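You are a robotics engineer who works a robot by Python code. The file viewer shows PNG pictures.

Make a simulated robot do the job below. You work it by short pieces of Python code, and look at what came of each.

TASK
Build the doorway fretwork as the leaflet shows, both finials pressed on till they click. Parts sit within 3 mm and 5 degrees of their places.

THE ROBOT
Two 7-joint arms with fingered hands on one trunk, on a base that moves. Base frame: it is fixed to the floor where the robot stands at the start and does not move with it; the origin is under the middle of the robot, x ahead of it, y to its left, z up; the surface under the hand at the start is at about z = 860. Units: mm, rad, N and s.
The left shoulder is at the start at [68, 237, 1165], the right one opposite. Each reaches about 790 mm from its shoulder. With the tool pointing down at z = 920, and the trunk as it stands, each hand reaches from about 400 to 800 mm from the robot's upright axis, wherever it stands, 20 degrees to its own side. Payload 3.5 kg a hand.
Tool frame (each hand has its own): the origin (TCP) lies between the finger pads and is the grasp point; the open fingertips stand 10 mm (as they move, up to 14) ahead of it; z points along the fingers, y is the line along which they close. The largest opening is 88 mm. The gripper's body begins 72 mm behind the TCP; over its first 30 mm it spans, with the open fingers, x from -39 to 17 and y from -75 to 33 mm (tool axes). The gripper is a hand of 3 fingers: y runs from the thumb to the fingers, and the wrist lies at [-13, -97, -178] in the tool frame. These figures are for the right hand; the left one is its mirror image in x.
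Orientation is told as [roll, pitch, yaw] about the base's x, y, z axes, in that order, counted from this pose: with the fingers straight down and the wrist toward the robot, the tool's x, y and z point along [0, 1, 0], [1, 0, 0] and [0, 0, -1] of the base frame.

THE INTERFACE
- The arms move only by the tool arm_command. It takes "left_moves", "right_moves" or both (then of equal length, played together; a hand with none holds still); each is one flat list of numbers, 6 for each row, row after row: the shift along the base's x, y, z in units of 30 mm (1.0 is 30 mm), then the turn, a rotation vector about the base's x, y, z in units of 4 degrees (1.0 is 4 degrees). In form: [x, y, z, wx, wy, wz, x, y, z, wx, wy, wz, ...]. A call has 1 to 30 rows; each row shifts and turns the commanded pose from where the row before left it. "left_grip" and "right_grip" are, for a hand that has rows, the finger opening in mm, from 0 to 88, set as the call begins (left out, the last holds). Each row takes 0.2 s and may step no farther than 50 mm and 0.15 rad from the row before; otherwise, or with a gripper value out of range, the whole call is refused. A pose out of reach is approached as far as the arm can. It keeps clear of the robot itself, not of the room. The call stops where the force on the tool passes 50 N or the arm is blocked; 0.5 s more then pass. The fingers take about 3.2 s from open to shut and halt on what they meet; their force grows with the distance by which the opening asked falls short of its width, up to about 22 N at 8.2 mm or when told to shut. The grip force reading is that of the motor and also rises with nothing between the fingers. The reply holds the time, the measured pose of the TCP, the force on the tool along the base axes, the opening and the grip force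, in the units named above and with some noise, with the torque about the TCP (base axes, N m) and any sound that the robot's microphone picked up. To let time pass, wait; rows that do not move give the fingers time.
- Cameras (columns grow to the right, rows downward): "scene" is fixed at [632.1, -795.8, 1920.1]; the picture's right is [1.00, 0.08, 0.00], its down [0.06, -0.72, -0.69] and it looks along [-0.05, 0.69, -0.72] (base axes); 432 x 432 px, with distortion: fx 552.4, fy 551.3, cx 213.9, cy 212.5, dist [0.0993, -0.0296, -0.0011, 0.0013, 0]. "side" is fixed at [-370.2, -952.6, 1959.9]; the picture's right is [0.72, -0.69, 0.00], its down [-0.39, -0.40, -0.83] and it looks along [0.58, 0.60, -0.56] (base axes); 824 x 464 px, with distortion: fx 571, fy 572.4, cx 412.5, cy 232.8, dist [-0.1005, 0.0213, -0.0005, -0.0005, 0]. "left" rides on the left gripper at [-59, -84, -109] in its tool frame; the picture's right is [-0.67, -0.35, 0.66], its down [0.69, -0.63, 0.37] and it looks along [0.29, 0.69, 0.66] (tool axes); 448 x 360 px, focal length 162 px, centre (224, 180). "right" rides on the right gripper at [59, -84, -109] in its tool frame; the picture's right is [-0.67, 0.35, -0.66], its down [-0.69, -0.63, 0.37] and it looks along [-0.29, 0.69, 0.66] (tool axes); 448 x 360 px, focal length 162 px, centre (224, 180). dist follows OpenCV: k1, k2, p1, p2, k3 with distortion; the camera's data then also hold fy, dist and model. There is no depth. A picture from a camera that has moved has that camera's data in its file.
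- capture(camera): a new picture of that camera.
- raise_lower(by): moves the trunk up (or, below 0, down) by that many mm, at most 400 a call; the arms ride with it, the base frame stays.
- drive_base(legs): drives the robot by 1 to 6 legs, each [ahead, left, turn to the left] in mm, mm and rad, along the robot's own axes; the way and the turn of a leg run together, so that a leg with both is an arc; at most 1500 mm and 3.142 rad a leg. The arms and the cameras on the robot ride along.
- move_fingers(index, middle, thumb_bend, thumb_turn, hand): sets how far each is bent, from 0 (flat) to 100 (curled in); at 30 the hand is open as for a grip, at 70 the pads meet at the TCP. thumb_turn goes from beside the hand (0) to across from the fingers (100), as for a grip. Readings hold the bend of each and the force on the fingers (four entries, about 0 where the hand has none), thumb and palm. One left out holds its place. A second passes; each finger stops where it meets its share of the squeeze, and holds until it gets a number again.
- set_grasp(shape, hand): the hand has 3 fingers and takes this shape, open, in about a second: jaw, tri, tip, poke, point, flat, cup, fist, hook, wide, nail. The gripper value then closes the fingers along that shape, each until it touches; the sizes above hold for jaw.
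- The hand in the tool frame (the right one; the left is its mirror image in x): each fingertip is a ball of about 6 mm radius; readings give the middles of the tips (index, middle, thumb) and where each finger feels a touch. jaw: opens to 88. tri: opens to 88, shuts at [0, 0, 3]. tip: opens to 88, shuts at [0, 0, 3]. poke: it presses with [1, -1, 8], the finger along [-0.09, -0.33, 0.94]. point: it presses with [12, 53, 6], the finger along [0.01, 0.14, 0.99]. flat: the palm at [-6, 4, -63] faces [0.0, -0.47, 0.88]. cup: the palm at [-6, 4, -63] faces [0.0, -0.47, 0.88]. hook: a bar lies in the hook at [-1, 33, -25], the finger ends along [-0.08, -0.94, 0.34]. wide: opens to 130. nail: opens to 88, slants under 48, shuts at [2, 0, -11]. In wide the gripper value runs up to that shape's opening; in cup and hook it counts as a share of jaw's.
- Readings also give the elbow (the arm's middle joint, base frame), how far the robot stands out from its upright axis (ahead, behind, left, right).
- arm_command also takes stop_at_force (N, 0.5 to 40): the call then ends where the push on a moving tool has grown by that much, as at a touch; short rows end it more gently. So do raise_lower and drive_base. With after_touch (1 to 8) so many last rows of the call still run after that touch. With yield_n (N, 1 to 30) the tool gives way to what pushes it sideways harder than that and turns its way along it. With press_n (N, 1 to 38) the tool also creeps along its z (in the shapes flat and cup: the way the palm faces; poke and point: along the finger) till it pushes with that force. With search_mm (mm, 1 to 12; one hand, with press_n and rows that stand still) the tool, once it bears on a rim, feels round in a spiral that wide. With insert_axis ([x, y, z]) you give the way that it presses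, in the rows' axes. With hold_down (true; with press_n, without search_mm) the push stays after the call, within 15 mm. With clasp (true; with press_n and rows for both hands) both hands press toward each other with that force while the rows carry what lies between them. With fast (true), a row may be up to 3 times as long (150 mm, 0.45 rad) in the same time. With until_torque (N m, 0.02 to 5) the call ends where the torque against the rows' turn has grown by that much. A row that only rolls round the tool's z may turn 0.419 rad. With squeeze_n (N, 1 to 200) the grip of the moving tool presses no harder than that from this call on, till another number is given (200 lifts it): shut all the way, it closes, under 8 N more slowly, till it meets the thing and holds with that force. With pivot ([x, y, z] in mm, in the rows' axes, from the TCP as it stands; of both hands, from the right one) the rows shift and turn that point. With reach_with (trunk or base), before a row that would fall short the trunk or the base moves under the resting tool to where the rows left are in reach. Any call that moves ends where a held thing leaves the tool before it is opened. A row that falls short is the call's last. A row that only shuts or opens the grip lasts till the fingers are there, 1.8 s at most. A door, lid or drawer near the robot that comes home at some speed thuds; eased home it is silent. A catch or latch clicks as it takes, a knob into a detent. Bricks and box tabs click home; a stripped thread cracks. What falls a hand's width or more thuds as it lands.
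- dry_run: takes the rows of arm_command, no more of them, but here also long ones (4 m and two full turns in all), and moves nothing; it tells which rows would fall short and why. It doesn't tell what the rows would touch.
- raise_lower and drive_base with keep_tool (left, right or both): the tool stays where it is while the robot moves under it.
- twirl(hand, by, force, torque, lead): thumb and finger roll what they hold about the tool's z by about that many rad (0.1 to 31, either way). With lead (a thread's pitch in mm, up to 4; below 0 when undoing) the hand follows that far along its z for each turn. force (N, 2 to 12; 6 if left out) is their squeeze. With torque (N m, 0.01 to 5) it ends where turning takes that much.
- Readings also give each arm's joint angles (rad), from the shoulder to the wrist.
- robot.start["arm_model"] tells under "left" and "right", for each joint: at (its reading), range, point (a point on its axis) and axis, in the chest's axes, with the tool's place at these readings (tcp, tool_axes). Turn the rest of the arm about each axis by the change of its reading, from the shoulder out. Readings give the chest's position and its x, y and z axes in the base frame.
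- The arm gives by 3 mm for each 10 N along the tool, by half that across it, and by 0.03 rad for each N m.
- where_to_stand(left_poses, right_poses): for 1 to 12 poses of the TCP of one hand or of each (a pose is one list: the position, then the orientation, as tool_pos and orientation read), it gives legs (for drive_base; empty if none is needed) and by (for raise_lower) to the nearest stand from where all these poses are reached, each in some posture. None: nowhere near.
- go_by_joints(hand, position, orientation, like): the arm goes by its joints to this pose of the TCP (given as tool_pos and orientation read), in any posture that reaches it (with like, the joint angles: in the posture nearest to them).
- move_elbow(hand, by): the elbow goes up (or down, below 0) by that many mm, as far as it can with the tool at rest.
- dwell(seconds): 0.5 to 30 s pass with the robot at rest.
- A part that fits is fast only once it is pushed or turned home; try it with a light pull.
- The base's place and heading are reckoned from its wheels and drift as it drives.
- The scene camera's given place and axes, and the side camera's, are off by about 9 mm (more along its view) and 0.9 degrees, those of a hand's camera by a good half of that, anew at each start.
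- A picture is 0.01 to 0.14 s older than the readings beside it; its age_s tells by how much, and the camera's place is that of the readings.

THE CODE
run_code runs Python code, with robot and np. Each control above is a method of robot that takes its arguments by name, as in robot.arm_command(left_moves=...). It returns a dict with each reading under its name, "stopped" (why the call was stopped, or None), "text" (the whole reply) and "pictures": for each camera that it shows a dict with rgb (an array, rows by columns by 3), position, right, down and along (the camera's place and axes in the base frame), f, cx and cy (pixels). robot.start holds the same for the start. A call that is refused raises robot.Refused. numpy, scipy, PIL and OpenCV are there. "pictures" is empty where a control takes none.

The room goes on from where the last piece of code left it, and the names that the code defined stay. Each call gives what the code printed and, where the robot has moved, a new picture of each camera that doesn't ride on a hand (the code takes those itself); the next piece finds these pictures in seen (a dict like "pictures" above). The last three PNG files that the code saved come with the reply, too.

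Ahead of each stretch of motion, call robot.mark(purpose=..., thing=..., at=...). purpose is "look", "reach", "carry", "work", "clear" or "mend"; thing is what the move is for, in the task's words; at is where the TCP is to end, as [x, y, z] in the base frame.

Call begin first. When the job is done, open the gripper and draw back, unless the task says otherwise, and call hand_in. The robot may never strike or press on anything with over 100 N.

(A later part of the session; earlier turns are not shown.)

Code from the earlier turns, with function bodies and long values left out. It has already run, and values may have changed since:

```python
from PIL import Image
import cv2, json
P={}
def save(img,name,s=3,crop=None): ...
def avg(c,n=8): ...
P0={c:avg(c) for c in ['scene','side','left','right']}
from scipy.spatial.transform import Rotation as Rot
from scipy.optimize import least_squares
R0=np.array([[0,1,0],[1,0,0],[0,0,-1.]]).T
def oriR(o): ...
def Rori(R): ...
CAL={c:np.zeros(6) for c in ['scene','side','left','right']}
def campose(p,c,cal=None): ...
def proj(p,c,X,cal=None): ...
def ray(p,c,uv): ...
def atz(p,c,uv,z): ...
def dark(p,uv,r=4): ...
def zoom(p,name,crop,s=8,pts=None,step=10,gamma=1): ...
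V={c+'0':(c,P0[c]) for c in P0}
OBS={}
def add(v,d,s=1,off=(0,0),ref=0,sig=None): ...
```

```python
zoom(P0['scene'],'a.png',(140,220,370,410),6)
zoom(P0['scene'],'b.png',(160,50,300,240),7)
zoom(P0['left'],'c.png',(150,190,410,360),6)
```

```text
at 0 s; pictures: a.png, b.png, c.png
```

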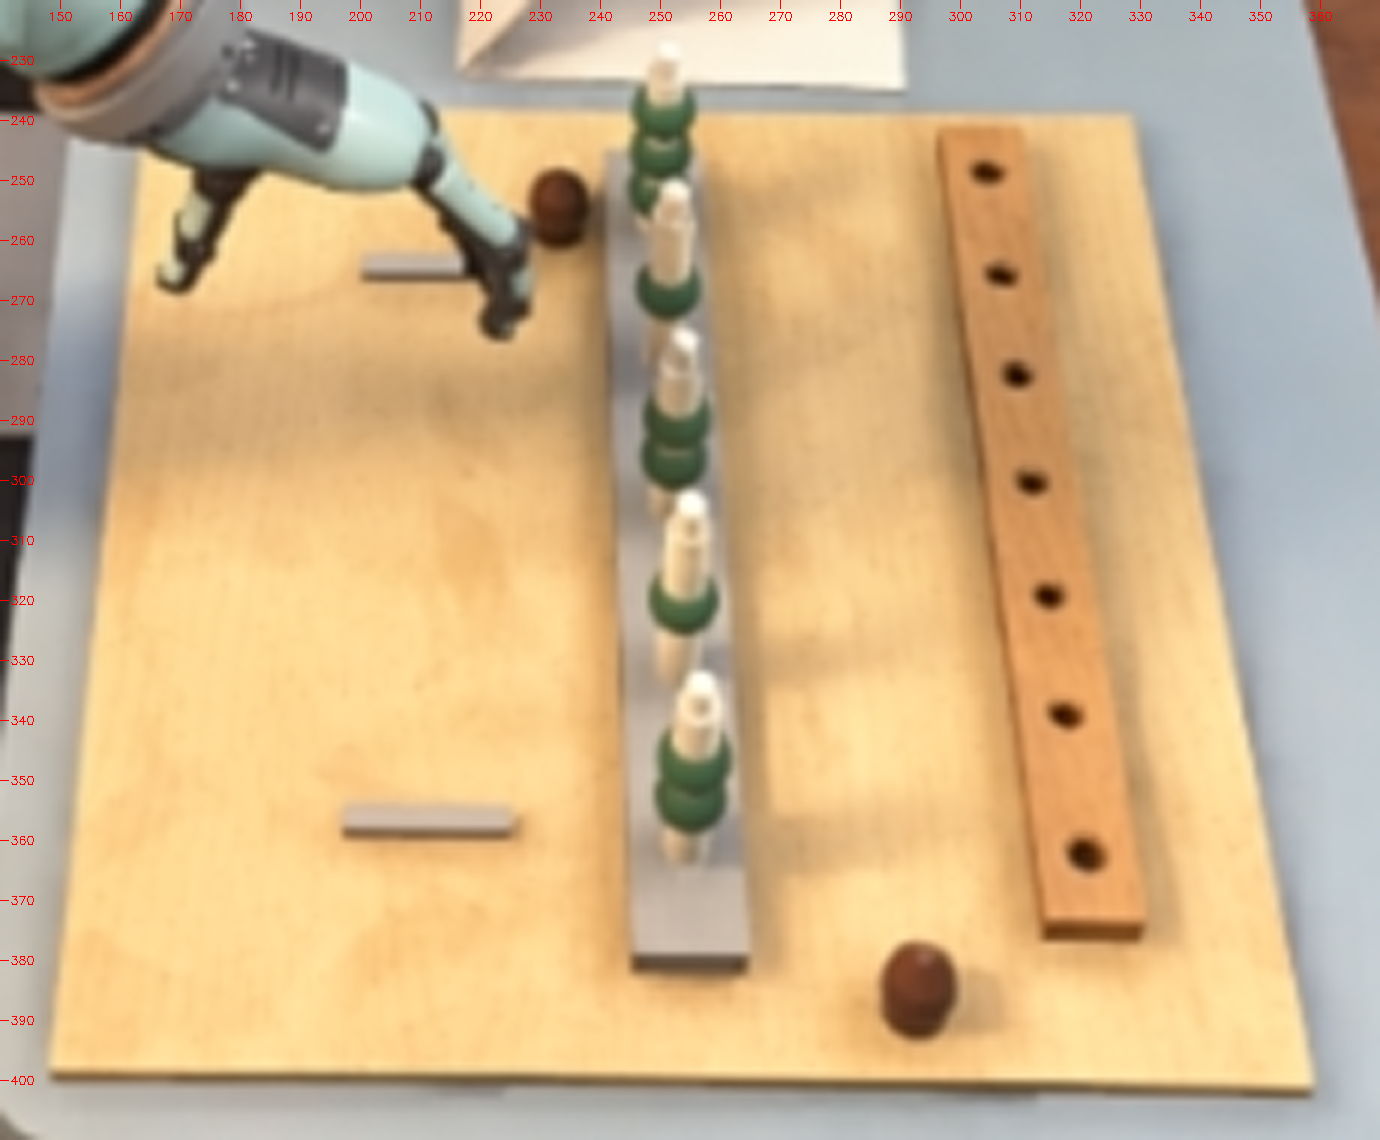

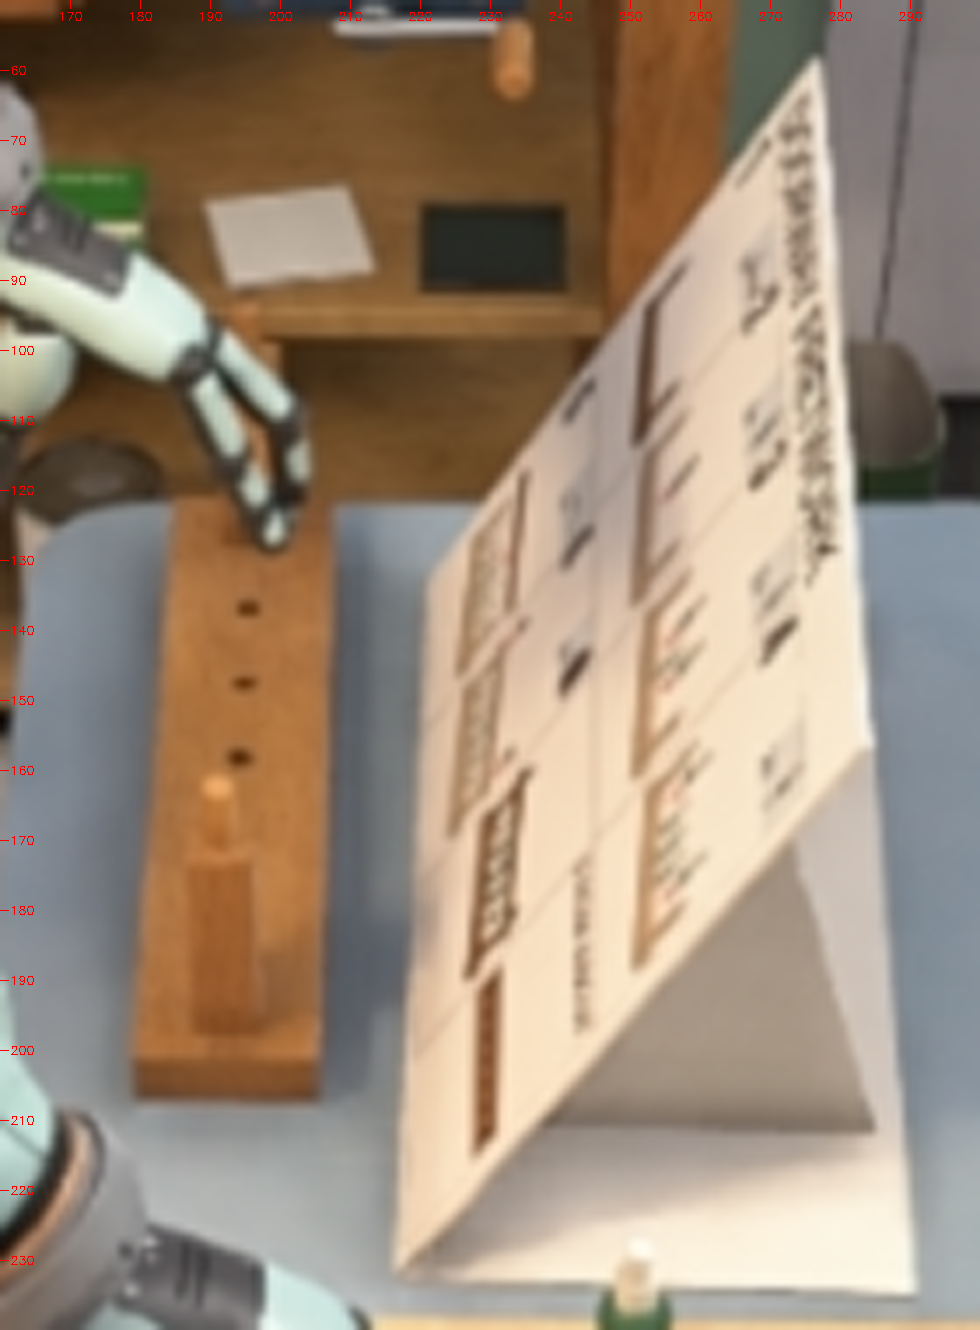

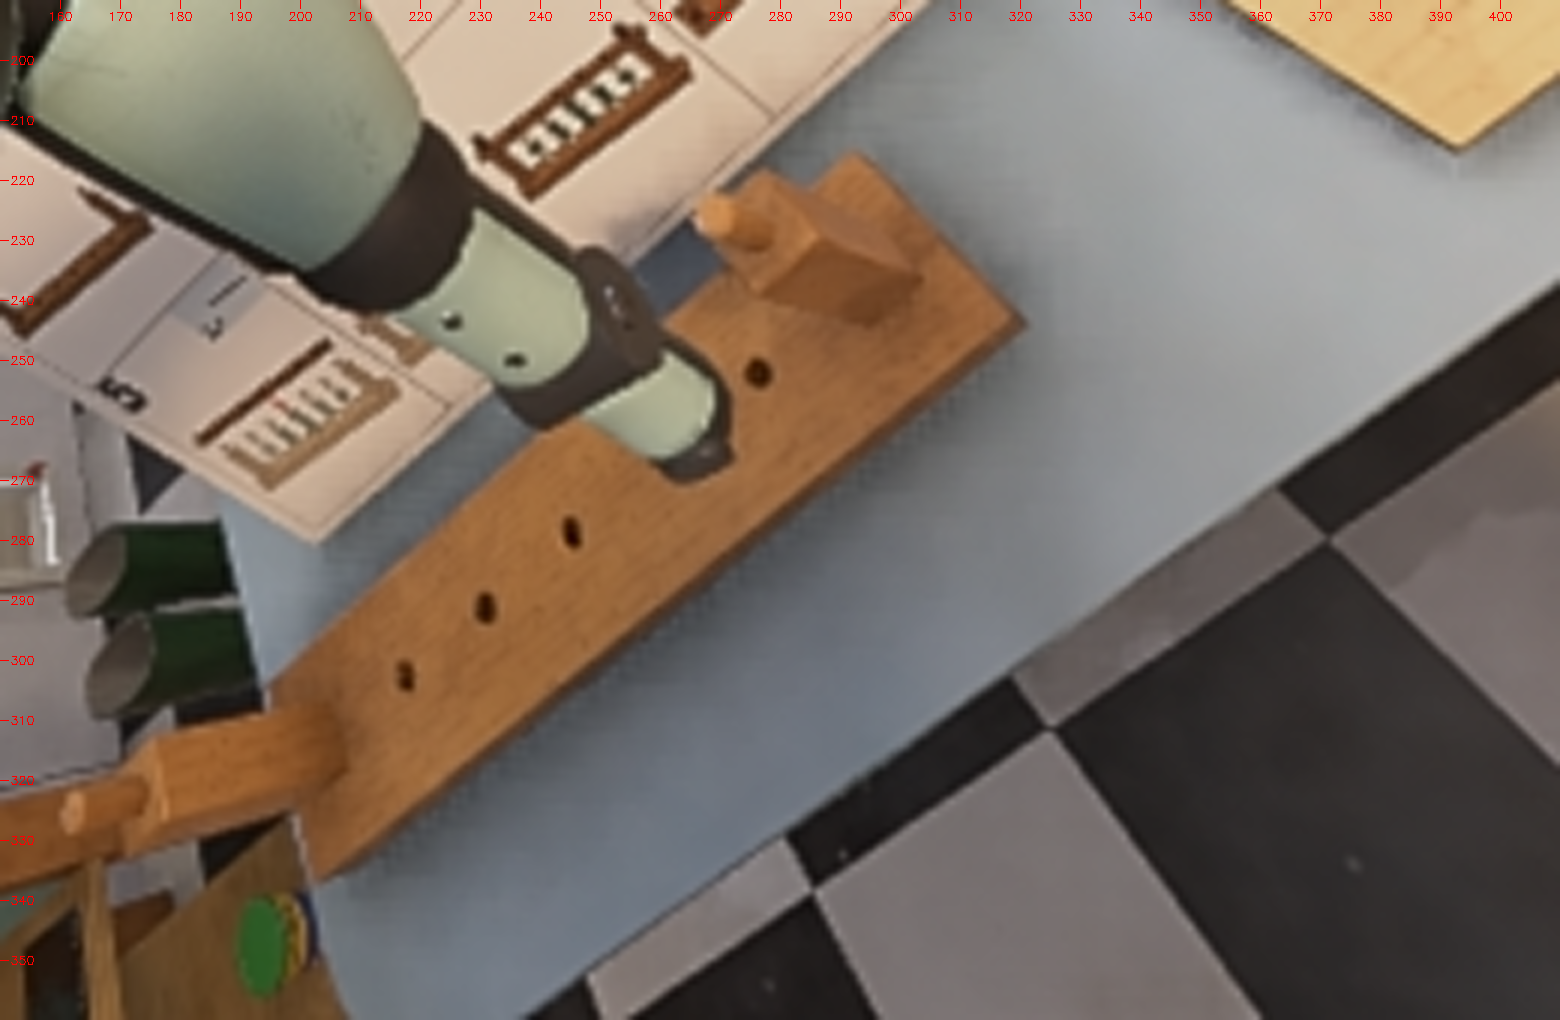

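```python
add('right0',dict(t1=(860,243),bFL=(1218,137),kNL=(483,537),kFL=(692,452),aNL=(1043,254),aFL=(1156,203),lback=(833,177),bead2=(1197,795)),10,(0,60))
add('right0',dict(t3=(435,153),t4=(735,415),t5=(990,638),kNR=(808,914),kFR=(868,790),aNR=(958,487),aFR=(994,413),bead4=(590,520)),10,(120,135))
add('right0',dict(bNR=(502,999),t2=(383,363)),3)
add('left0',dict(t1=(325,680),t2=(522,461),t3=(740,215),kNL=(378,1006),kFL=(294,961),aNL=(97,895),aFL=(51,869),aNR=(808,88),aFR=(720,96),bFR=(697,45),bead2=(560,620),bead4=(975,181)),7,(260,0))
add('left0',dict(bNL=(1458,148),pR=(716,215),pL=(73,812),cNR=(1013,320),cFR=(855,150)),6,(150,190))
add('left0',dict(lTR=(578,65),lBR=(1180,657),lBL=(497,1264)),6,(120,70))
add('scene0',dict(t1=(668,52),t2=(676,190),t3=(684,338),t4=(691,502),t5=(702,683),bNR=(50,1072),bFR=(1314,1088),bFL=(1133,115),kNR=(632,955),kFR=(748,957),kNL=(607,150),aNL=(938,127),aFL=(1020,127),aNR=(1044,921),aFR=(1145,922),bead2=(668,290),bead4=(684,602)),6,(140,220))
add('scene0',dict(pR=(217,786),lTL=(818,57),lTR=(872,745),lBR=(396,1272),lBL=(428,587),cNR=(133,1060),cFR=(320,1061),lback=(917,1294),pL=(246,308)),7,(160,50))
add('side0',dict(pR=(635,778),lTL=(558,90),lTR=(1243,398),lBL=(341,718),cNR=(630,1090),cFR=(760,1010)),8,(260,125))
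add('side0',dict(t3=(553,217),t4=(686,286),t5=(826,356),bNR=(625,958),bFR=(1213,438),kNR=(850,622),kFR=(908,580),aNR=(1017,446),aFR=(1058,412),aNL=(380,130),bead2=(420,265),bead4=(677,400)),7,(380,220))
def tri(k):
    A=np.zeros((3,3));b=np.zeros(3);n=0
    for (v,kk),(uv,s) in OBS.items():
        if kk==k:
            t,d=ray(V[v][1],V[v][0],uv);M=np.eye(3)-np.outer(d,d);A+=M;b+=M@t;n+=1
    return np.linalg.solve(A,b) if n>1 else None
LEVEL=[['h1','h2','h3','h4','h5','cNR','cFR'],['r%d'%i for i in range(1,8)],['aNL','aFL','aNR','aFR'],['kNL','kFL','kNR','kFR'],['bNR','bFR','bFL'],['t%d'%i for i in range(1,6)],['pR','pL'],['bead2','bead4']]
def BA(pr=True):
    global X
    keys=sorted({k for v,k in OBS if tri(k) is not None});cams=list(CAL)
    hv=[v for v in V if V[v][0] in('left','right') and any(vv==v for vv,k in OBS)]
    x0=np.concatenate([CAL[c] for c in cams]+[np.zeros(6*len(hv))]+[tri(k) for k in keys])
    o=24+6*len(hv)
    byv={v:[(keys.index(k),uv,s) for (vv,k),(uv,s) in OBS.items() if vv==v and k in keys] for v in V}
    def f(x,rep=False):
        r=[];Pn=x[o:].reshape(-1,3)
        for i,c in enumerate(cams):
            h=.55 if c in('left','right') else 1
            r+=list(x[6*i:6*i+6]/(h*np.array([5,5,8,.009,.009,.009])))
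        r+=list((x[24:o].reshape(-1,6)/[.4,.4,.4,.001,.001,.001]).ravel())
        for v,L in byv.items():
            if not L: continue
            c,p=V[v];i=cams.index(c);cal=x[6*i:6*i+6]
            if v in hv: j=hv.index(v);cal=cal+x[24+6*j:30+6*j]
            e=proj(p,c,Pn[[l[0] for l in L]],cal)-np.array([l[1] for l in L])
            if rep: print(v,'rms',np.sqrt((e**2).mean()).round(2),[(keys[l[0]],ee.round(1).tolist()) for l,ee in zip(L,e) if np.abs(ee).max()>.9])
            r+=list((e/np.array([l[2] for l in L])[:,None]).ravel())
        for g in LEVEL:
            z=np.array([Pn[keys.index(k),2] for k in g if k in keys]);r+=list((z-z.mean())/.3)
        return np.array(r)
    s=least_squares(f,x0,loss='soft_l1',f_scale=2,x_scale='jac');f(s.x,True)
    for i,c in enumerate(cams): CAL[c]=s.x[6*i:6*i+6];print(c,CAL[c][:3].round(1),np.degrees(CAL[c][3:]).round(2))
    X=dict(zip(keys,s.x[o:].reshape(-1,3)))
    sd=np.sqrt(np.diag(np.linalg.inv(s.jac.T@s.jac)))[o:].reshape(-1,3)
    if pr:
        for k,e in zip(keys,sd): print(k,X[k].round(1),e.round(1))
np.set_printoptions(suppress=True,linewidth=150)
BA()
```

```text
scene0 rms 0.17 []
side0 rms 0.19 []
left0 rms 0.17 []
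right0 rms 0.16 []
scene [ 2.3  1.6 -4.1] [0.44 0.   0.1 ]
side [1.4 1.6 9. ] [-0.1   0.02 -0.3 ]
left [-1.2  2.2 -0.5] [-0.08  0.26  0.12]
right [ 1.5  1.1 -0.8] [0.05 0.13 0.13]
aFL [802.6 125.8 887.9] [3.6 2.7 3.4]
aFR [ 826.5 -229.5  888. ] [3.6 2.7 3.4]
aNL [768.3 122.5 887.8] [3.5 2.7 3.4]
aNR [ 793.9 -231.   887.9] [3.4 2.6 3.4]
bFL [853.1 150.3 871.2] [3.9 3.  3.5]
bFR [ 880.  -274.4  871.2] [3.8 2.8 3.5]
bNR [ 465.7 -301.9  871.2] [2.7 2.5 3.4]
bead2 [659.2  -6.7 932.8] [3.  2.3 3.2]
bead4 [ 668.3 -145.5  932.8] [3.  2.3 3.2]
cFR [532.4 246.1 887.7] [3.  2.9 3.6]
cNR [461.1 241.5 887.7] [2.9 2.8 3.6]
h1 [478.6 521.5 887.7] [3.2 4.1 3.6]
h2 [481.6 471.7 887.7] [3.2 3.8 3.6]
h3 [485.  421.8 887.8] [3.1 3.6 3.6]
h5 [491.5 323.  887.8] [3.  3.1 3.6]
kFL [670.9 102.9 887.4] [3.2 2.5 3.4]
kFR [ 694.1 -252.3  887.3] [3.1 2.6 3.4]
kNL [632.8 100.1 887.3] [3.  2.5 3.4]
kNR [ 655.8 -253.9  887.3] [3.  2.6 3.4]
lBL [552.9 571.3 867.1] [3.7 5.4 4.7]
lBR [568.1 155.8 870.2] [3.1 2.6 3.8]
lTL [ 702.8  579.3 1124.6] [3.9 5.7 3.8]
lTR [ 718.7  161.6 1125.9] [3.2 2.6 2.8]
lback [759.2 163.2 866. ] [3.7 3.3 4.3]
pL [ 475.   574.7 1004.2] [3.3 5.  3.3]
pR [ 495.1  268.1 1004.3] [2.9 2.9 3.3]
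r1 [788.3 100.3 887.1] [3.4 2.5 3.4]
r2 [792.1  45.9 887.1] [3.4 2.5 3.4]
r3 [795.7  -3.5 887.1] [3.4 2.4 3.4]
r4 [799.1 -52.7 887. ] [3.4 2.4 3.4]
r5 [ 802.3 -101.9  887.1] [3.4 2.4 3.4]
r6 [ 805.4 -151.5  887.1] [3.4 2.5 3.4]
r7 [ 808.7 -205.7  887.1] [3.4 2.5 3.4]
t1 [654.5  62.3 990.8] [3.  2.3 3. ]
t2 [658.7  -6.7 990.8] [2.9 2.2 3. ]
t3 [664.1 -75.5 990.9] [2.9 2.2 3. ]
t4 [ 668.2 -144.6  990.9] [2.9 2.3 3. ]
t5 [ 672.9 -213.8  990.9] [3.  2.4 3. ]
at 0 s; pictures: none, as the robot has not moved
```

```python
add('scene0',dict(f1=(559,207),f2=(919,990)),6,(140,220),sig=1)
add('left0',dict(f1=(498,960)),7,(260,0),sig=1)
add('right0',dict(f1=(540,718)),10,(0,60),sig=1)
add('side0',dict(f2=(1007,526)),7,(380,220),sig=1)
print('f1',tri('f1'),'f2',tri('f2'))
for uv in [(121,369),(118,375),(110,352),(92,341),(105,420),(95,430)]:
    print(uv,[atz(P0['scene'],'scene',uv,z).round(0) for z in (30,150,250)])
for uv in [(58,228),(72,285),(95,370),(40,215)]:
    print(uv,[atz(P0['scene'],'scene',uv,z).round(0) for z in (250,500,800)])
print('table',[atz(P0['scene'],'scene',uv,866).round(0) for uv in [(135,395),(163,132),(180,122),(334,122),(405,415)]])
d=np.radians
poses=[[654,62,975,0,0,0],[673,-214,972,0,0,d(-20)],[799,-53,882,0,0,d(3.7)],[745,-260,885,0,0,d(-20)],[612,55,885,0,0,d(60)],[485,422,985,0,0,d(3.7)],[475,575,1020,0,0,d(40)],[495,268,1020,0,0,d(20)],[478,521,975,0,0,d(30)]]
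r=robot.where_to_stand(left_poses=poses);print(r['text'])
poses2=[list(p) for p in poses]
r=robot.where_to_stand(right_poses=poses2);print(r['text'])
```

```text
f1 [614.79991567  69.41860635 886.84946867] f2 [ 750.82493359 -259.10111711  886.44540518]
(121, 369) [array([210., 203.,  30.]), array([237., 140., 150.]), array([259.,  87., 250.])]
(118, 375) [array([204., 179.,  30.]), array([231., 117., 150.]), array([254.,  65., 250.])]
(110, 352) [array([154., 270.,  30.]), array([185., 202., 150.]), array([210., 146., 250.])]
(92, 341) [array([ 75., 313.,  30.]), array([111., 242., 150.]), array([140., 183., 250.])]
(105, 420) [array([193.,  11.,  30.]), array([221., -40., 150.]), array([244., -83., 250.])]
(95, 430) [array([167., -25.,  30.]), array([196., -74., 150.]), array([ 221., -115.,  250.])]
(58, 228) [array([-119.,  693.,  250.]), array([ -7., 470., 500.]), array([129., 202., 800.])]
(72, 285) [array([ 11., 412., 250.]), array([104., 231., 500.]), array([216.,  13., 800.])]
(95, 370) [array([175.,  78., 250.]), array([244., -53., 500.]), array([ 326., -211.,  800.])]
(40, 215) [array([-214.,  760.,  250.]), array([-87., 527., 500.]), array([ 65., 247., 800.])]
table [array([ 437., -294.,  866.]), array([372., 566., 866.]), array([419., 621., 866.]), array([903., 655., 866.]), array([ 965., -291.,  866.])]
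legs: [[150.0, -150.0, 0.0], [0.0, 0.0, -0.262]]
by: 0.0
legs: [[150.0, 225.0, 0.0], [0.0, 0.0, 0.262]]
by: 0.0
at 0 s; pictures: scene, side
```

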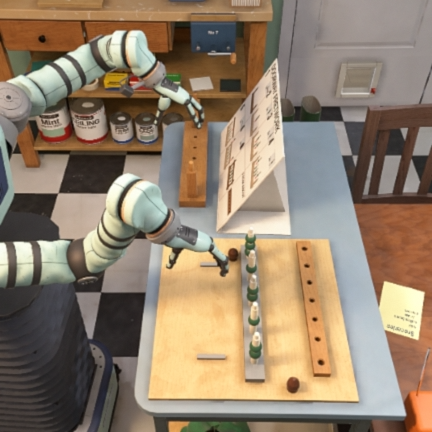

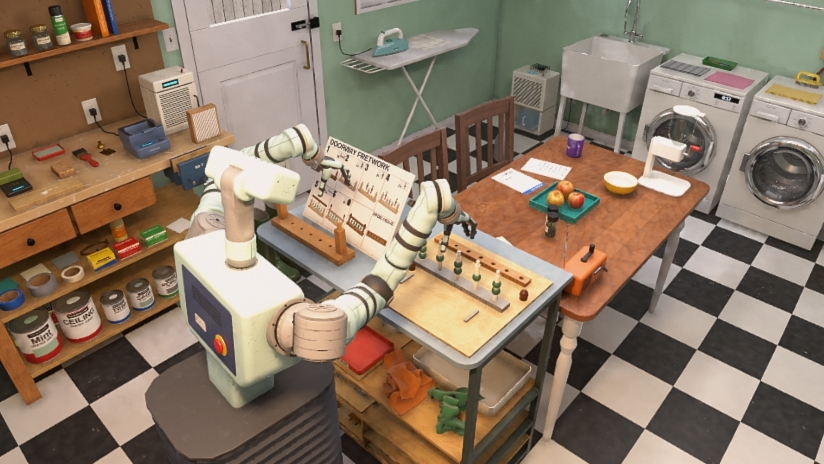

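```python
AM=robot.start['arm_model']
def fk(q,h='left'):
    m=AM[h];R=np.eye(3);t=np.zeros(3);pts=[];ax=[]
    for i in range(7):
        a=np.array(m['axis'][i]);a=a/np.linalg.norm(a);p=np.array(m['point'][i])
        pts.append(R@p+t);ax.append(R@a)
        Ri=Rot.from_rotvec(a*(q[i]-m['at'][i])).as_matrix()
        t=t+R@(p-Ri@p);R=R@Ri
    return R@np.array(m['tcp'])+t,R@np.array(m['tool_axes']).T,np.array(pts),np.array(ax)
C0=np.array(robot.start['chest position']);CA0=np.array(robot.start['chest axes']).T
qL=np.array(robot.start['left_joint angles'])
def chest(x,y,th,dz=0):
    Rz=Rot.from_euler('z',th).as_matrix();return Rz@C0+[x,y,dz],Rz@CA0
def ik(pos,R,q,ch,h='left',n=60):
    rg=np.array(AM[h]['range']);q=q.copy()
    pc=ch[1].T@(np.array(pos)-ch[0]);Rc=ch[1].T@R
    for it in range(n):
        p,Rr,pts,ax=fk(q,h)
        e=np.concatenate([(pc-p)/300,Rot.from_matrix(Rc@Rr.T).as_rotvec()])
        if np.abs(e).max()<1e-3: break
        J=np.concatenate([np.cross(ax,p-pts).T/300,ax.T])
        dq=J.T@np.linalg.solve(J@J.T+1e-3*np.eye(6),e)
        dq*=min(1,.2/np.abs(dq).max());q=np.clip(q+dq,rg[:,0],rg[:,1])
    return q,np.abs(e).max(),pts@ch[1].T+ch[0]
def clear(x,y,th):
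    cs=np.array([[250-90,s*(250-90),0] for s in(1,-1)])@Rot.from_euler('z',th).as_matrix().T+[x,y,0]
    return min((415-0.0756*c[1]-c[0])-90 for c in cs)
for st in [(150,-150,-.262,0),(110,-130,-.35,0),(90,-110,-.5,0),(90,-110,-.5,-60),(70,-80,-.7,0),(60,-30,-.8,0)]:
    ch=chest(*st);print(st,'clear',round(clear(*st[:3])))
    for p in poses:
        q,e,pts=ik(p[:3],oriR(p[3:]),qL,ch);print('  ',np.round(p[:3]),q.round(2),round(e,3),pts[3].round(0))
```

```text
(150, -150, -0.262, 0) clear -18
   [654  62 975] [ 0.42  1.36 -0.19  2.31  1.46 -1.8   1.69] 0.0 [ 419.  321. 1100.]
   [ 673 -214  972] [ 1.14  0.65 -0.79  1.91  1.35 -2.04  1.75] 0.0 [ 556.  101. 1056.]
   [799 -53 882] [ 0.87  0.79 -0.61  1.59  1.03 -1.7   1.53] 0.001 [ 518.  170. 1017.]
   [ 745 -260  885] [ 1.1   0.44 -0.82  1.43  0.98 -1.62  1.38] 0.0 [ 543.   45. 1021.]
   [612  55 885] [ 1.66  1.27 -1.92  2.25  1.71 -1.93  3.  ] 0.267 [ 529.  218. 1221.]
   [485 422 985] [-0.12  0.69  1.42  1.93  2.   -2.53  0.6 ] 0.0 [258. 289. 947.]
   [ 475  575 1020] [ 0.18  0.96  1.62  1.46  1.16 -2.36  0.43] 0.0 [ 348.  315. 1004.]
   [ 495  268 1020] [-0.31  0.79  1.15  2.51  2.04 -2.51  1.56] 0.009 [224. 315. 981.]
   [478 521 975] [ 0.13  0.76  1.57  1.68  1.39 -2.44  0.45] 0.0 [326. 285. 954.]
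(110, -130, -0.35, 0) clear 12
   [654  62 975] [ 0.4   1.38 -0.16  2.22  1.45 -1.77  1.67] 0.0 [ 415.  319. 1103.]
   [ 673 -214  972] [ 1.11  0.69 -0.73  1.81  1.31 -1.98  1.66] 0.0 [ 535.   97. 1055.]
   [799 -53 882] [ 0.88  0.81 -0.56  1.46  1.01 -1.64  1.47] 0.0 [ 506.  161. 1024.]
   [ 745 -260  885] [ 1.12  0.47 -0.76  1.29  0.97 -1.55  1.29] 0.001 [ 523.   36. 1029.]
   [612  55 885] [ 1.6   1.32 -1.85  2.16  1.73 -1.93  3.  ] 0.223 [ 512.  220. 1215.]
   [485 422 985] [-0.1   0.68  1.47  1.93  1.97 -2.57  0.64] 0.0 [259. 294. 944.]
   [ 475  575 1020] [ 0.14  0.95  1.66  1.48  1.13 -2.35  0.46] 0.0 [ 338.  319. 1002.]
   [ 495  268 1020] [-0.31  0.8   1.14  2.5   2.01 -2.54  1.63] 0.0 [227. 328. 983.]
   [478 521 975] [ 0.16  0.75  1.64  1.69  1.31 -2.46  0.45] 0.0 [331. 284. 954.]
(90, -110, -0.5, 0) clear 21
   [654  62 975] [ 0.05  1.49  0.13  2.23  1.44 -1.68  1.7 ] 0.0 [ 418.  325. 1130.]
   [ 673 -214  972] [ 1.03  0.83 -0.65  1.84  1.33 -1.99  1.7 ] 0.0 [ 544.  100. 1059.]
   [799 -53 882] [ 0.76  0.94 -0.47  1.5   1.04 -1.65  1.51] 0.0 [ 513.  168. 1028.]
   [ 745 -260  885] [ 1.04  0.6  -0.68  1.34  0.98 -1.57  1.32] 0.0 [ 530.   40. 1026.]
   [612  55 885] [ 1.4   1.49 -1.68  2.2   1.75 -2.    3.  ] 0.249 [ 515.  227. 1203.]
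   [485 422 985] [-0.11  0.63  1.67  1.95  2.1  -2.81  0.78] 0.0 [286. 283. 937.]
   [ 475  575 1020] [ 0.01  0.94  1.87  1.49  1.12 -2.38  0.45] 0.0 [ 349.  317. 1002.]
   [ 495  268 1020] [-0.35  0.68  1.31  2.51  2.15 -2.74  1.74] 0.009 [244. 315. 966.]
   [478 521 975] [ 0.19  0.78  1.89  1.7   1.23 -2.57  0.36] 0.0 [373. 271. 960.]
(90, -110, -0.5, -60) clear 21
   [654  62 975] [ 0.06  1.59  0.28  2.21  1.66 -1.76  1.7 ] 0.0 [ 421.  324. 1107.]
   [ 673 -214  972] [ 1.17  0.88 -0.65  1.84  1.52 -2.1   1.77] 0.0 [ 557.   95. 1040.]
   [799 -53 882] [ 0.84  1.   -0.45  1.56  1.19 -1.79  1.56] 0.0 [525. 171. 997.]
   [ 745 -260  885] [ 1.12  0.64 -0.64  1.4   1.11 -1.73  1.37] 0.0 [542.  38. 992.]
   [612  55 885] [ 1.84  1.55 -2.    2.25  1.89 -1.97  3.  ] 0.204 [ 501.  226. 1200.]
   [485 422 985] [-0.25  0.78  1.68  1.92  2.33 -2.86  1.01] 0.001 [274. 324. 920.]
   [ 475  575 1020] [-0.01  1.09  1.89  1.44  1.24 -2.58  0.61] 0.0 [358. 335. 983.]
   [ 495  268 1020] [-0.45  0.92  1.45  2.46  2.49 -2.86  2.01] 0.0 [261. 354. 971.]
   [478 521 975] [ 0.08  0.91  1.85  1.68  1.58 -2.86  0.76] 0.0 [361. 304. 930.]
(70, -80, -0.7, 0) clear 34
   [654  62 975] [-0.25  1.24  0.53  2.27  1.47 -1.92  1.69] 0.001 [ 422.  315. 1073.]
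   [ 673 -214  972] [ 0.9   1.03 -0.54  1.9   1.37 -1.98  1.76] 0.0 [ 557.  105. 1069.]
   [799 -53 882] [ 0.55  1.11 -0.32  1.56  1.09 -1.62  1.58] 0.0 [ 524.  179. 1042.]
   [ 745 -260  885] [ 0.91  0.77 -0.56  1.41  1.   -1.6   1.38] 0.0 [ 542.   45. 1024.]
   [612  55 885] [ 1.03  1.69 -1.34  2.24  1.76 -2.02  3.  ] 0.273 [ 519.  229. 1202.]
   [485 422 985] [-0.24  0.56  1.9   1.95  2.17 -2.86  0.81] 0.001 [292. 280. 936.]
   [ 475  575 1020] [-0.2   0.89  2.13  1.5   1.14 -2.4   0.44] 0.0 [ 355.  316. 1001.]
   [ 495  268 1020] [-0.44  0.55  1.53  2.51  2.27 -2.86  1.8 ] 0.032 [252. 305. 958.]
   [478 521 975] [ 0.02  0.78  2.14  1.7   1.24 -2.6   0.36] 0.0 [383. 270. 961.]
(60, -30, -0.8, 0) clear 41
   [654  62 975] [-0.28  1.26  0.54  2.28  1.48 -1.97  1.82] 0.001 [ 449.  331. 1081.]
   [ 673 -214  972] [ 0.91  1.04 -0.54  1.83  1.36 -1.98  1.79] 0.0 [ 564.  107. 1074.]
   [799 -53 882] [ 0.54  1.15 -0.33  1.54  1.1  -1.64  1.65] 0.0 [ 538.  190. 1049.]
   [ 745 -260  885] [ 0.93  0.79 -0.55  1.32  0.99 -1.59  1.39] 0.0 [ 546.   47. 1031.]
   [612  55 885] [ 1.16  1.69 -1.49  2.22  1.82 -2.01  3.  ] 0.332 [ 540.  227. 1210.]
   [485 422 985] [-0.3   0.45  1.94  2.08  2.23 -2.86  0.92] 0.001 [281. 303. 927.]
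   [ 475  575 1020] [-0.2   0.82  2.21  1.66  1.25 -2.59  0.58] 0.0 [369. 331. 985.]
   [ 495  268 1020] [ 0.82  2.57 -1.79  2.51  0.85 -0.48  1.85] 0.332 [ 348.  309. 1354.]
   [478 521 975] [ 0.    0.72  2.21  1.85  1.42 -2.8   0.55] 0.0 [389. 284. 946.]
at 0 s; pictures: none, as the robot has not moved
```

```python
qR=np.array(robot.start['right_joint angles'])
def sols(pos,R,ch,h='right',q0=None):
    rg=np.array(AM[h]['range']);out=[]
    q,e,pts=ik(pos,R,qR if q0 is None else q0,ch,h,150)
    if e>2e-3: return [(q,e,pts[3])]
    for sg in (1,-1):
        qq=q.copy();prev=None
        for k in range(25):
            p,Rr,pt,ax=fk(qq,h);J=np.concatenate([np.cross(ax,p-pt).T/300,ax.T]);n=np.linalg.svd(J)[2][-1]
            if prev is None: n=n*sg*np.sign(n[2])
            elif n@prev<0: n=-n
            prev=n;q2,e,pts=ik(pos,R,qq+.15*n,ch,h,10)
            if e>2e-3 or np.linalg.norm(q2-qq)<.02: break
            qq=q2;out.append((qq,e,pts[3]))
    return out or [(q,e,pts[3])]
def marg(q,h='right'):
    rg=np.array(AM[h]['range']);return min((q-rg[:,0]).min(),(rg[:,1]-q).min())
posesR=[[654,62,975,0,0,d(30)],[673,-214,972,0,0,d(0)],[799,-53,882,0,0,d(3.7)],[751,-259,885,0,0,d(-15)],[615,69,885,0,0,d(85)],[485,422,985,0,0,d(3.7)],[485,422,985,0,0,d(50)],[475,575,1020,0,0,d(70)],[495,268,1020,0,0,d(40)],[478,521,975,0,0,d(60)]]
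for st in [(110,230,.26,0),(100,220,.4,0),(85,200,.6,0),(100,260,.4,0)]:
    ch=chest(*st);print(st,'clear',round(clear(*st[:3])),'shoulder',(ch[0]+ch[1]@AM['right']['point'][1]).round(),'left hand',(Rot.from_euler('z',st[2]).apply([472,250,1140])+[st[0],st[1],0]).round())
    for p in posesR:
        S=sols(p[:3],oriR(p[3:]),ch);b=max(S,key=lambda s:min(marg(s[0]),.4)-abs(s[2][2]-1100)/2000)
        print('  ',np.round(p[:3]),b[0].round(2),round(b[1],3),'m',round(marg(b[0]),2),b[2].round(0),'elbow z',round(min(s[2][2] for s in S)),round(max(s[2][2] for s in S)))
print(atz(P0['scene'],'scene',(33,167),0),atz(P0['scene'],'scene',(100,18),850))
```

```text
(110, 230, 0.26, 0) clear 10 shoulder [ 238.   19. 1166.] left hand [ 502.  593. 1140.]
   [654  62 975] [ 2.15 -0.18  2.31  2.1  -0.5  -1.63 -1.36] 0.0 m 0.22 [ 439.  238. 1244.] elbow z 967 1312
   [ 673 -214  972] [ 1.44  0.31  1.72  1.76  0.   -2.09 -0.69] 0.0 m 0.71 [ 531.   53. 1100.] elbow z 947 1313
   [799 -53 882] [ 0.83  1.23 -0.75  1.39  1.31 -1.06  0.89] 0.0 m 1.13 [ 445. -192. 1096.] elbow z 946 1235
   [ 751 -259  885] [ 1.42  0.44  1.96  1.28 -0.41 -1.34 -0.75] 0.0 m 0.61 [ 532.   11. 1099.] elbow z 959 1213
   [615  69 885] [ 0.65  1.34 -0.67  1.84  2.12 -1.13 -0.49] 0.0 m 0.68 [ 411. -223. 1101.] elbow z 900 1191
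   [485 422 985] [ 0.78 -0.4  -0.53  1.76  0.66 -2.86  1.99] 0.096 m 0.0 [333. 202. 943.] elbow z 943 943
   [485 422 985] [ 1.41  0.41 -1.06  1.96  1.4  -1.85  1.67] 0.0 m 0.55 [ 527.   76. 1098.] elbow z 936 1367
   [ 475  575 1020] [ 1.6  -0.   -0.95  1.26  1.41 -1.53  0.98] 0.0 m 0.4 [ 476.  202. 1127.] elbow z 1047 1338
   [ 495  268 1020] [ 0.77 -0.4   0.11  2.44  0.62 -2.86  0.6 ] 0.403 m 0.0 [347. 190. 940.] elbow z 940 940
   [478 521 975] [ 1.49  0.15 -1.08  1.56  1.31 -1.6   1.32] 0.0 m 0.55 [ 500.  155. 1101.] elbow z 980 1352
(100, 220, 0.4, 0) clear 5 shoulder [ 256.   29. 1166.] left hand [ 437.  634. 1140.]
   [654  62 975] [ 2.07 -0.07  2.22  2.17 -0.46 -1.71 -1.37] 0.0 m 0.33 [ 457.  249. 1239.] elbow z 991 1341
   [ 673 -214  972] [ 1.41  0.47  1.78  1.8   0.02 -2.14 -0.73] 0.0 m 0.71 [ 550.   56. 1103.] elbow z 942 1332
   [799 -53 882] [ 0.54  1.35 -0.49  1.47  1.31 -1.06  0.93] 0.0 m 1.05 [ 448. -198. 1097.] elbow z 934 1221
   [ 751 -259  885] [-0.03  1.37  0.11  1.31  1.38 -1.04  0.77] 0.0 m 1.12 [ 369. -250. 1095.] elbow z 951 1225
   [615  69 885] [ 0.28  1.38 -0.3   1.89  2.09 -1.15 -0.46] 0.0 m 0.62 [ 412. -225. 1094.] elbow z 895 1194
   [485 422 985] [ 0.75 -0.4  -0.42  1.83  0.54 -2.86  1.92] 0.076 m 0.0 [324. 219. 939.] elbow z 939 939
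   [485 422 985] [ 1.38  0.56 -1.05  2.04  1.43 -1.87  1.76] 0.0 m 0.48 [ 547.   83. 1104.] elbow z 929 1338
   [ 475  575 1020] [ 1.45  0.07 -0.8   1.36  1.33 -1.72  1.04] 0.0 m 0.47 [ 484.  214. 1093.] elbow z 1026 1346
   [ 495  268 1020] [ 0.88 -0.4   0.26  2.51  0.51 -2.86  0.51] 0.406 m 0.0 [357. 223. 957.] elbow z 957 957
   [478 521 975] [ 1.43  0.29 -1.05  1.64  1.31 -1.66  1.39] 0.0 m 0.69 [ 519.  160. 1095.] elbow z 966 1357
(85, 200, 0.6, 0) clear 6 shoulder [ 276.   43. 1166.] left hand [ 333.  673. 1140.]
   [654  62 975] [ 1.54 -0.05  1.73  2.26  0.16 -2.41 -0.72] 0.0 m 0.26 [ 471.  264. 1098.] elbow z 1032 1391
   [ 673 -214  972] [ 1.33  0.69  1.87  1.83  0.04 -2.19 -0.76] 0.0 m 0.67 [ 572.   57. 1106.] elbow z 938 1354
   [799 -53 882] [ 1.47  0.35  2.02  1.57 -0.32 -1.44 -0.89] 0.0 m 0.55 [ 545.  164. 1102.] elbow z 924 1235
   [ 751 -259  885] [-0.5   1.29  0.52  1.36  1.39 -1.    0.77] 0.0 m 0.66 [ 370. -250. 1102.] elbow z 944 1240
   [615  69 885] [-0.24  1.39  0.17  1.95  2.1  -1.1  -0.48] 0.0 m 0.57 [ 416. -227. 1105.] elbow z 890 1232
   [485 422 985] [ 0.74 -0.4  -0.26  1.92  0.42 -2.86  1.84] 0.031 m 0.0 [308. 241. 937.] elbow z 937 937
   [485 422 985] [ 1.3   0.76 -1.    2.13  1.46 -1.93  1.85] 0.0 m 0.38 [ 568.   93. 1106.] elbow z 921 1274
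   [ 475  575 1020] [ 1.41  0.31 -0.82  1.49  1.38 -1.73  1.15] 0.0 m 0.71 [ 514.  217. 1097.] elbow z 1007 1352
   [ 495  268 1020] [ 1.03 -0.4   0.55  2.51  0.43 -2.86  0.41] 0.349 m 0.0 [355. 271. 983.] elbow z 983 983
   [478 521 975] [ 1.39  0.52 -1.05  1.75  1.34 -1.68  1.5 ] 0.0 m 0.76 [ 544.  167. 1104.] elbow z 953 1347
(100, 260, 0.4, 0) clear 2 shoulder [ 256.   69. 1166.] left hand [ 437.  674. 1140.]
   [654  62 975] [ 0.07  1.38  0.18  2.1   1.6  -1.38  0.82] 0.0 m 0.41 [ 383. -204. 1101.] elbow z 914 1361
   [ 673 -214  972] [ 1.35  0.59  1.79  1.67  0.06 -2.16 -0.71] 0.0 m 0.71 [ 550.   55. 1100.] elbow z 955 1329
   [799 -53 882] [ 0.46  1.37 -0.41  1.41  1.38 -1.01  0.78] 0.0 m 1.11 [ 436. -169. 1099.] elbow z 941 1224
   [ 751 -259  885] [ 1.33  0.71  2.06  1.19 -0.42 -1.35 -0.81] 0.0 m 0.51 [ 547.   17. 1104.] elbow z 970 1206
   [615  69 885] [ 0.13  1.43 -0.18  1.85  2.2  -1.16 -0.6 ] 0.0 m 0.66 [ 393. -200. 1106.] elbow z 901 1201
   [485 422 985] [ 0.64 -0.4  -0.42  1.99  0.46 -2.86  1.77] 0.079 m 0.0 [308. 246. 923.] elbow z 923 923
   [485 422 985] [ 1.28  0.65 -0.98  2.18  1.46 -1.95  1.77] 0.0 m 0.34 [ 547.   87. 1088.] elbow z 917 1306
   [ 475  575 1020] [ 1.44  0.23 -0.88  1.57  1.42 -1.72  1.14] 0.0 m 0.63 [ 511.  216. 1098.] elbow z 999 1364
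   [ 495  268 1020] [ 1.28 -0.4   0.79  2.51  0.33 -2.86  0.13] 0.52 m 0.0 [ 401.  299. 1036.] elbow z 1036 1036
   [478 521 975] [ 1.44  0.44 -1.11  1.82  1.36 -1.64  1.47] 0.0 m 0.69 [ 537.  164. 1109.] elbow z 945 1358
[-478.18654581 1334.35066315    0.        ] [  12.50645563 1308.30596221  850.        ]
at 0 s; pictures: none, as the robot has not moved
```

```python
posesL=[[654,62,975,0,0,d(0)],[673,-214,972,0,0,d(0)],[799,-53,882,0,0,d(3.7)],[485,422,985,0,0,d(3.7)],[485,422,975,0,0,d(25)],[491,323,975,0,0,d(3.7)],[491,323,975,0,0,d(25)],[478,521,975,0,0,d(25)],[520,250,1120,0,0,d(15)]]
for st in [(85,-120,-.2,0),(55,-100,-.35,0),(105,-130,-.08,0)]:
    ch=chest(*st);print(st,'clear',round(clear(*st[:3])),'shoulder',(ch[0]+ch[1]@AM['left']['point'][1]).round())
    for p in posesL:
        S=sols(p[:3],oriR(p[3:]),ch,'left',qL);b=max(S,key=lambda s:min(marg(s[0],'left'),.4)-np.linalg.norm(s[0]-qL)/20)
        print('  ',np.round(p[:3]),round(np.degrees(p[5])),b[0].round(2),round(b[1],3),'m',round(marg(b[0],'left'),2),b[2].round(0),'elbow z',round(min(s[2][2] for s in S)),round(max(s[2][2] for s in S)))
```

```text
(85, -120, -0.2, 0) clear 51 shoulder [ 198.   97. 1165.]
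   [654  62 975] 0 [ 0.82  1.15 -0.51  2.01  1.4  -1.83  1.6 ] 0.0 m 0.5 [ 402.  306. 1082.] elbow z 924 1346
   [ 673 -214  972] 0 [ 1.42  0.47 -1.02  1.44  1.33 -1.94  1.95] 0.0 m 0.87 [ 495.   71. 1110.] elbow z 987 1333
   [799 -53 882] 4 [ 1.21  0.63 -0.91  1.08  1.06 -1.39  1.36] 0.0 m 1.03 [ 483.  139. 1069.] elbow z 987 1232
   [485 422 985] 4 [ 0.06  0.74  1.13  1.92  1.8  -2.4   0.64] 0.0 m 0.46 [227. 323. 949.] elbow z 935 1198
   [485 422 975] 25 [ 0.01  0.71  1.05  2.04  1.52 -2.32  0.94] 0.0 m 0.48 [213. 317. 941.] elbow z 918 1199
   [491 323 975] 4 [-0.44  1.01  0.85  2.21  1.63 -1.68  0.85] 0.0 m 0.3 [ 136.  381. 1037.] elbow z 907 1204
   [491 323 975] 25 [-0.44  1.08  0.77  2.3   1.48 -1.84  1.4 ] 0.0 m 0.22 [ 146.  388. 1051.] elbow z 906 1211
   [478 521 975] 25 [-0.09  0.88  1.13  1.66  1.46 -2.    0.58] 0.0 m 0.85 [197. 355. 984.] elbow z 955 1222
   [ 520  250 1120] 15 [-0.07  1.45  0.83  2.22  2.09 -2.22  1.68] 0.0 m 0.29 [ 248.  399. 1138.] elbow z 1078 1243
(55, -100, -0.35, 0) clear 65 shoulder [ 200.   98. 1165.]
   [654  62 975] 0 [ 0.69  1.28 -0.4   2.01  1.41 -1.77  1.62] 0.0 m 0.51 [ 404.  312. 1098.] elbow z 923 1327
   [ 673 -214  972] 0 [ 1.36  0.6  -0.97  1.44  1.32 -1.95  1.95] 0.0 m 0.91 [ 496.   71. 1107.] elbow z 987 1330
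   [799 -53 882] 4 [ 1.14  0.75 -0.83  1.08  1.06 -1.39  1.37] 0.0 m 1.05 [ 483.  140. 1069.] elbow z 986 1229
   [485 422 985] 4 [-0.17  0.75  1.24  1.93  1.78 -2.24  0.62] 0.0 m 0.58 [201. 341. 962.] elbow z 934 1178
   [485 422 975] 25 [-0.03  0.65  1.22  2.05  1.53 -2.4   0.95] 0.0 m 0.46 [226. 310. 933.] elbow z 917 1179
   [491 323 975] 4 [-0.46  0.86  0.99  2.23  1.64 -1.83  0.87] 0.0 m 0.28 [ 149.  373. 1009.] elbow z 906 1185
   [491 323 975] 25 [-0.53  0.96  0.91  2.31  1.49 -1.91  1.41] 0.0 m 0.2 [ 152.  388. 1039.] elbow z 906 1192
   [478 521 975] 25 [-0.04  0.78  1.37  1.69  1.41 -2.19  0.56] 0.0 m 0.67 [234. 337. 963.] elbow z 954 1250
   [ 520  250 1120] 15 [-0.19  1.35  1.01  2.23  2.17 -2.42  1.8 ] 0.0 m 0.28 [ 268.  396. 1115.] elbow z 1080 1231
(105, -130, -0.08, 0) clear 46 shoulder [ 192.   99. 1165.]
   [654  62 975] 0 [ 0.93  1.03 -0.59  1.98  1.39 -1.85  1.57] 0.0 m 0.53 [ 399.  300. 1073.] elbow z 927 1357
   [ 673 -214  972] 0 [ 1.47  0.35 -1.06  1.4   1.32 -1.91  1.92] 0.0 m 0.76 [ 489.   70. 1113.] elbow z 992 1332
   [799 -53 882] 4 [ 1.28  0.51 -0.97  1.02  1.06 -1.35  1.33] 0.0 m 0.91 [ 478.  133. 1073.] elbow z 995 1227
   [485 422 985] 4 [ 0.15  0.76  0.98  1.9   1.78 -2.37  0.63] 0.0 m 0.49 [222. 324. 952.] elbow z 936 1215
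   [485 422 975] 25 [ 0.09  0.74  0.9   2.02  1.51 -2.28  0.94] 0.0 m 0.49 [206. 322. 946.] elbow z 920 1216
   [491 323 975] 4 [-0.37  1.15  0.7   2.19  1.61 -1.56  0.84] 0.0 m 0.32 [ 128.  390. 1061.] elbow z 908 1220
   [491 323 975] 25 [-0.38  1.24  0.63  2.27  1.46 -1.7   1.41] 0.0 m 0.24 [ 139.  398. 1085.] elbow z 905 1227
   [478 521 975] 25 [ 0.08  0.87  1.    1.65  1.43 -2.05  0.57] 0.0 m 0.82 [207. 349. 979.] elbow z 957 1217
   [ 520  250 1120] 15 [ 0.22  1.47  0.54  2.21  2.08 -2.2   1.67] 0.0 m 0.3 [ 245.  399. 1141.] elbow z 1077 1261
at 0 s; pictures: none, as the robot has not moved
```

```python
robot.mark(purpose='reach',thing='three-bead spindle',at=[654,62,975])
r=robot.drive_base(legs=[[106,-123,-0.1]]);print(r['text'])
last=r
P1={c:avg(c) for c in ['scene','side','left','right']}
for c in P1: V[c+'1']=(c,P1[c])
for c,n in (('left','a.png'),('right','b.png')):
    zoom(P1[c],n,(0,0,448,360),3,pts=[proj(P1[c],c,x) for x in X.values()],step=20)
```

```text
time_s: 2.0
left_tool_pos: [595.1, 70.2, 1140.6]
left_orientation: [0.0, 0.002, -0.105]
left_contact_force: [0.2, -0.2, -0.1]
left_wrist_torque: [-0.01, -0.01, 0.01]
left_opening: 87.6
left_grasp_force: 0.1
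left_shape: jaw
left_bend: [30.0, 30.0, 30.0, 97.0]
left_finger forces: [0.1, 0.0, 0.0, 0.0, 0.0, 0.1]
left_fingertips: [[-5.0, 49.8, 1.7], [8.9, 49.8, 2.1], [-0.6, -49.7, 0.2]]
left_joint angles: [1.227, 1.283, -0.443, 2.103, 2.037, -2.15, 1.716]
left_elbow: [396.5, 319.7, 1178.1]
right_tool_pos: [637.1, -345.0, 1116.0]
right_orientation: [-0.002, 0.002, -0.104]
right_contact_force: [0.5, -0.2, 0.3]
right_wrist_torque: [0.02, 0.02, 0.02]
right_opening: 87.7
right_grasp_force: 0.0
right_shape: jaw
right_bend: [30.0, 30.0, 30.0, 97.0]
right_finger forces: [0.0, 0.0, 0.0, 0.0, 0.1, 0.0]
right_fingertips: [[5.3, 49.1, 2.3], [-8.9, 50.2, 2.8], [0.5, -49.4, 1.8]]
right_joint angles: [1.332, -0.26, 0.525, 1.791, 0.705, -2.847, 0.972]
right_elbow: [404.9, -269.7, 1054.1]
trunk travel left (down, up): [-235.0, 219.0]
robot x, y, heading: [104.0, -128.8, -0.098]
stands out: [620.0, 258.0, 554.0, 319.0]
chest position: [112.9, -130.2, 1158.6]
chest axes: [[0.986, -0.1024, -0.1314], [0.1032, 0.9947, -0.0007], [0.1308, -0.0129, 0.9913]]
at 2 s; pictures: scene, side, a.png, b.png
```

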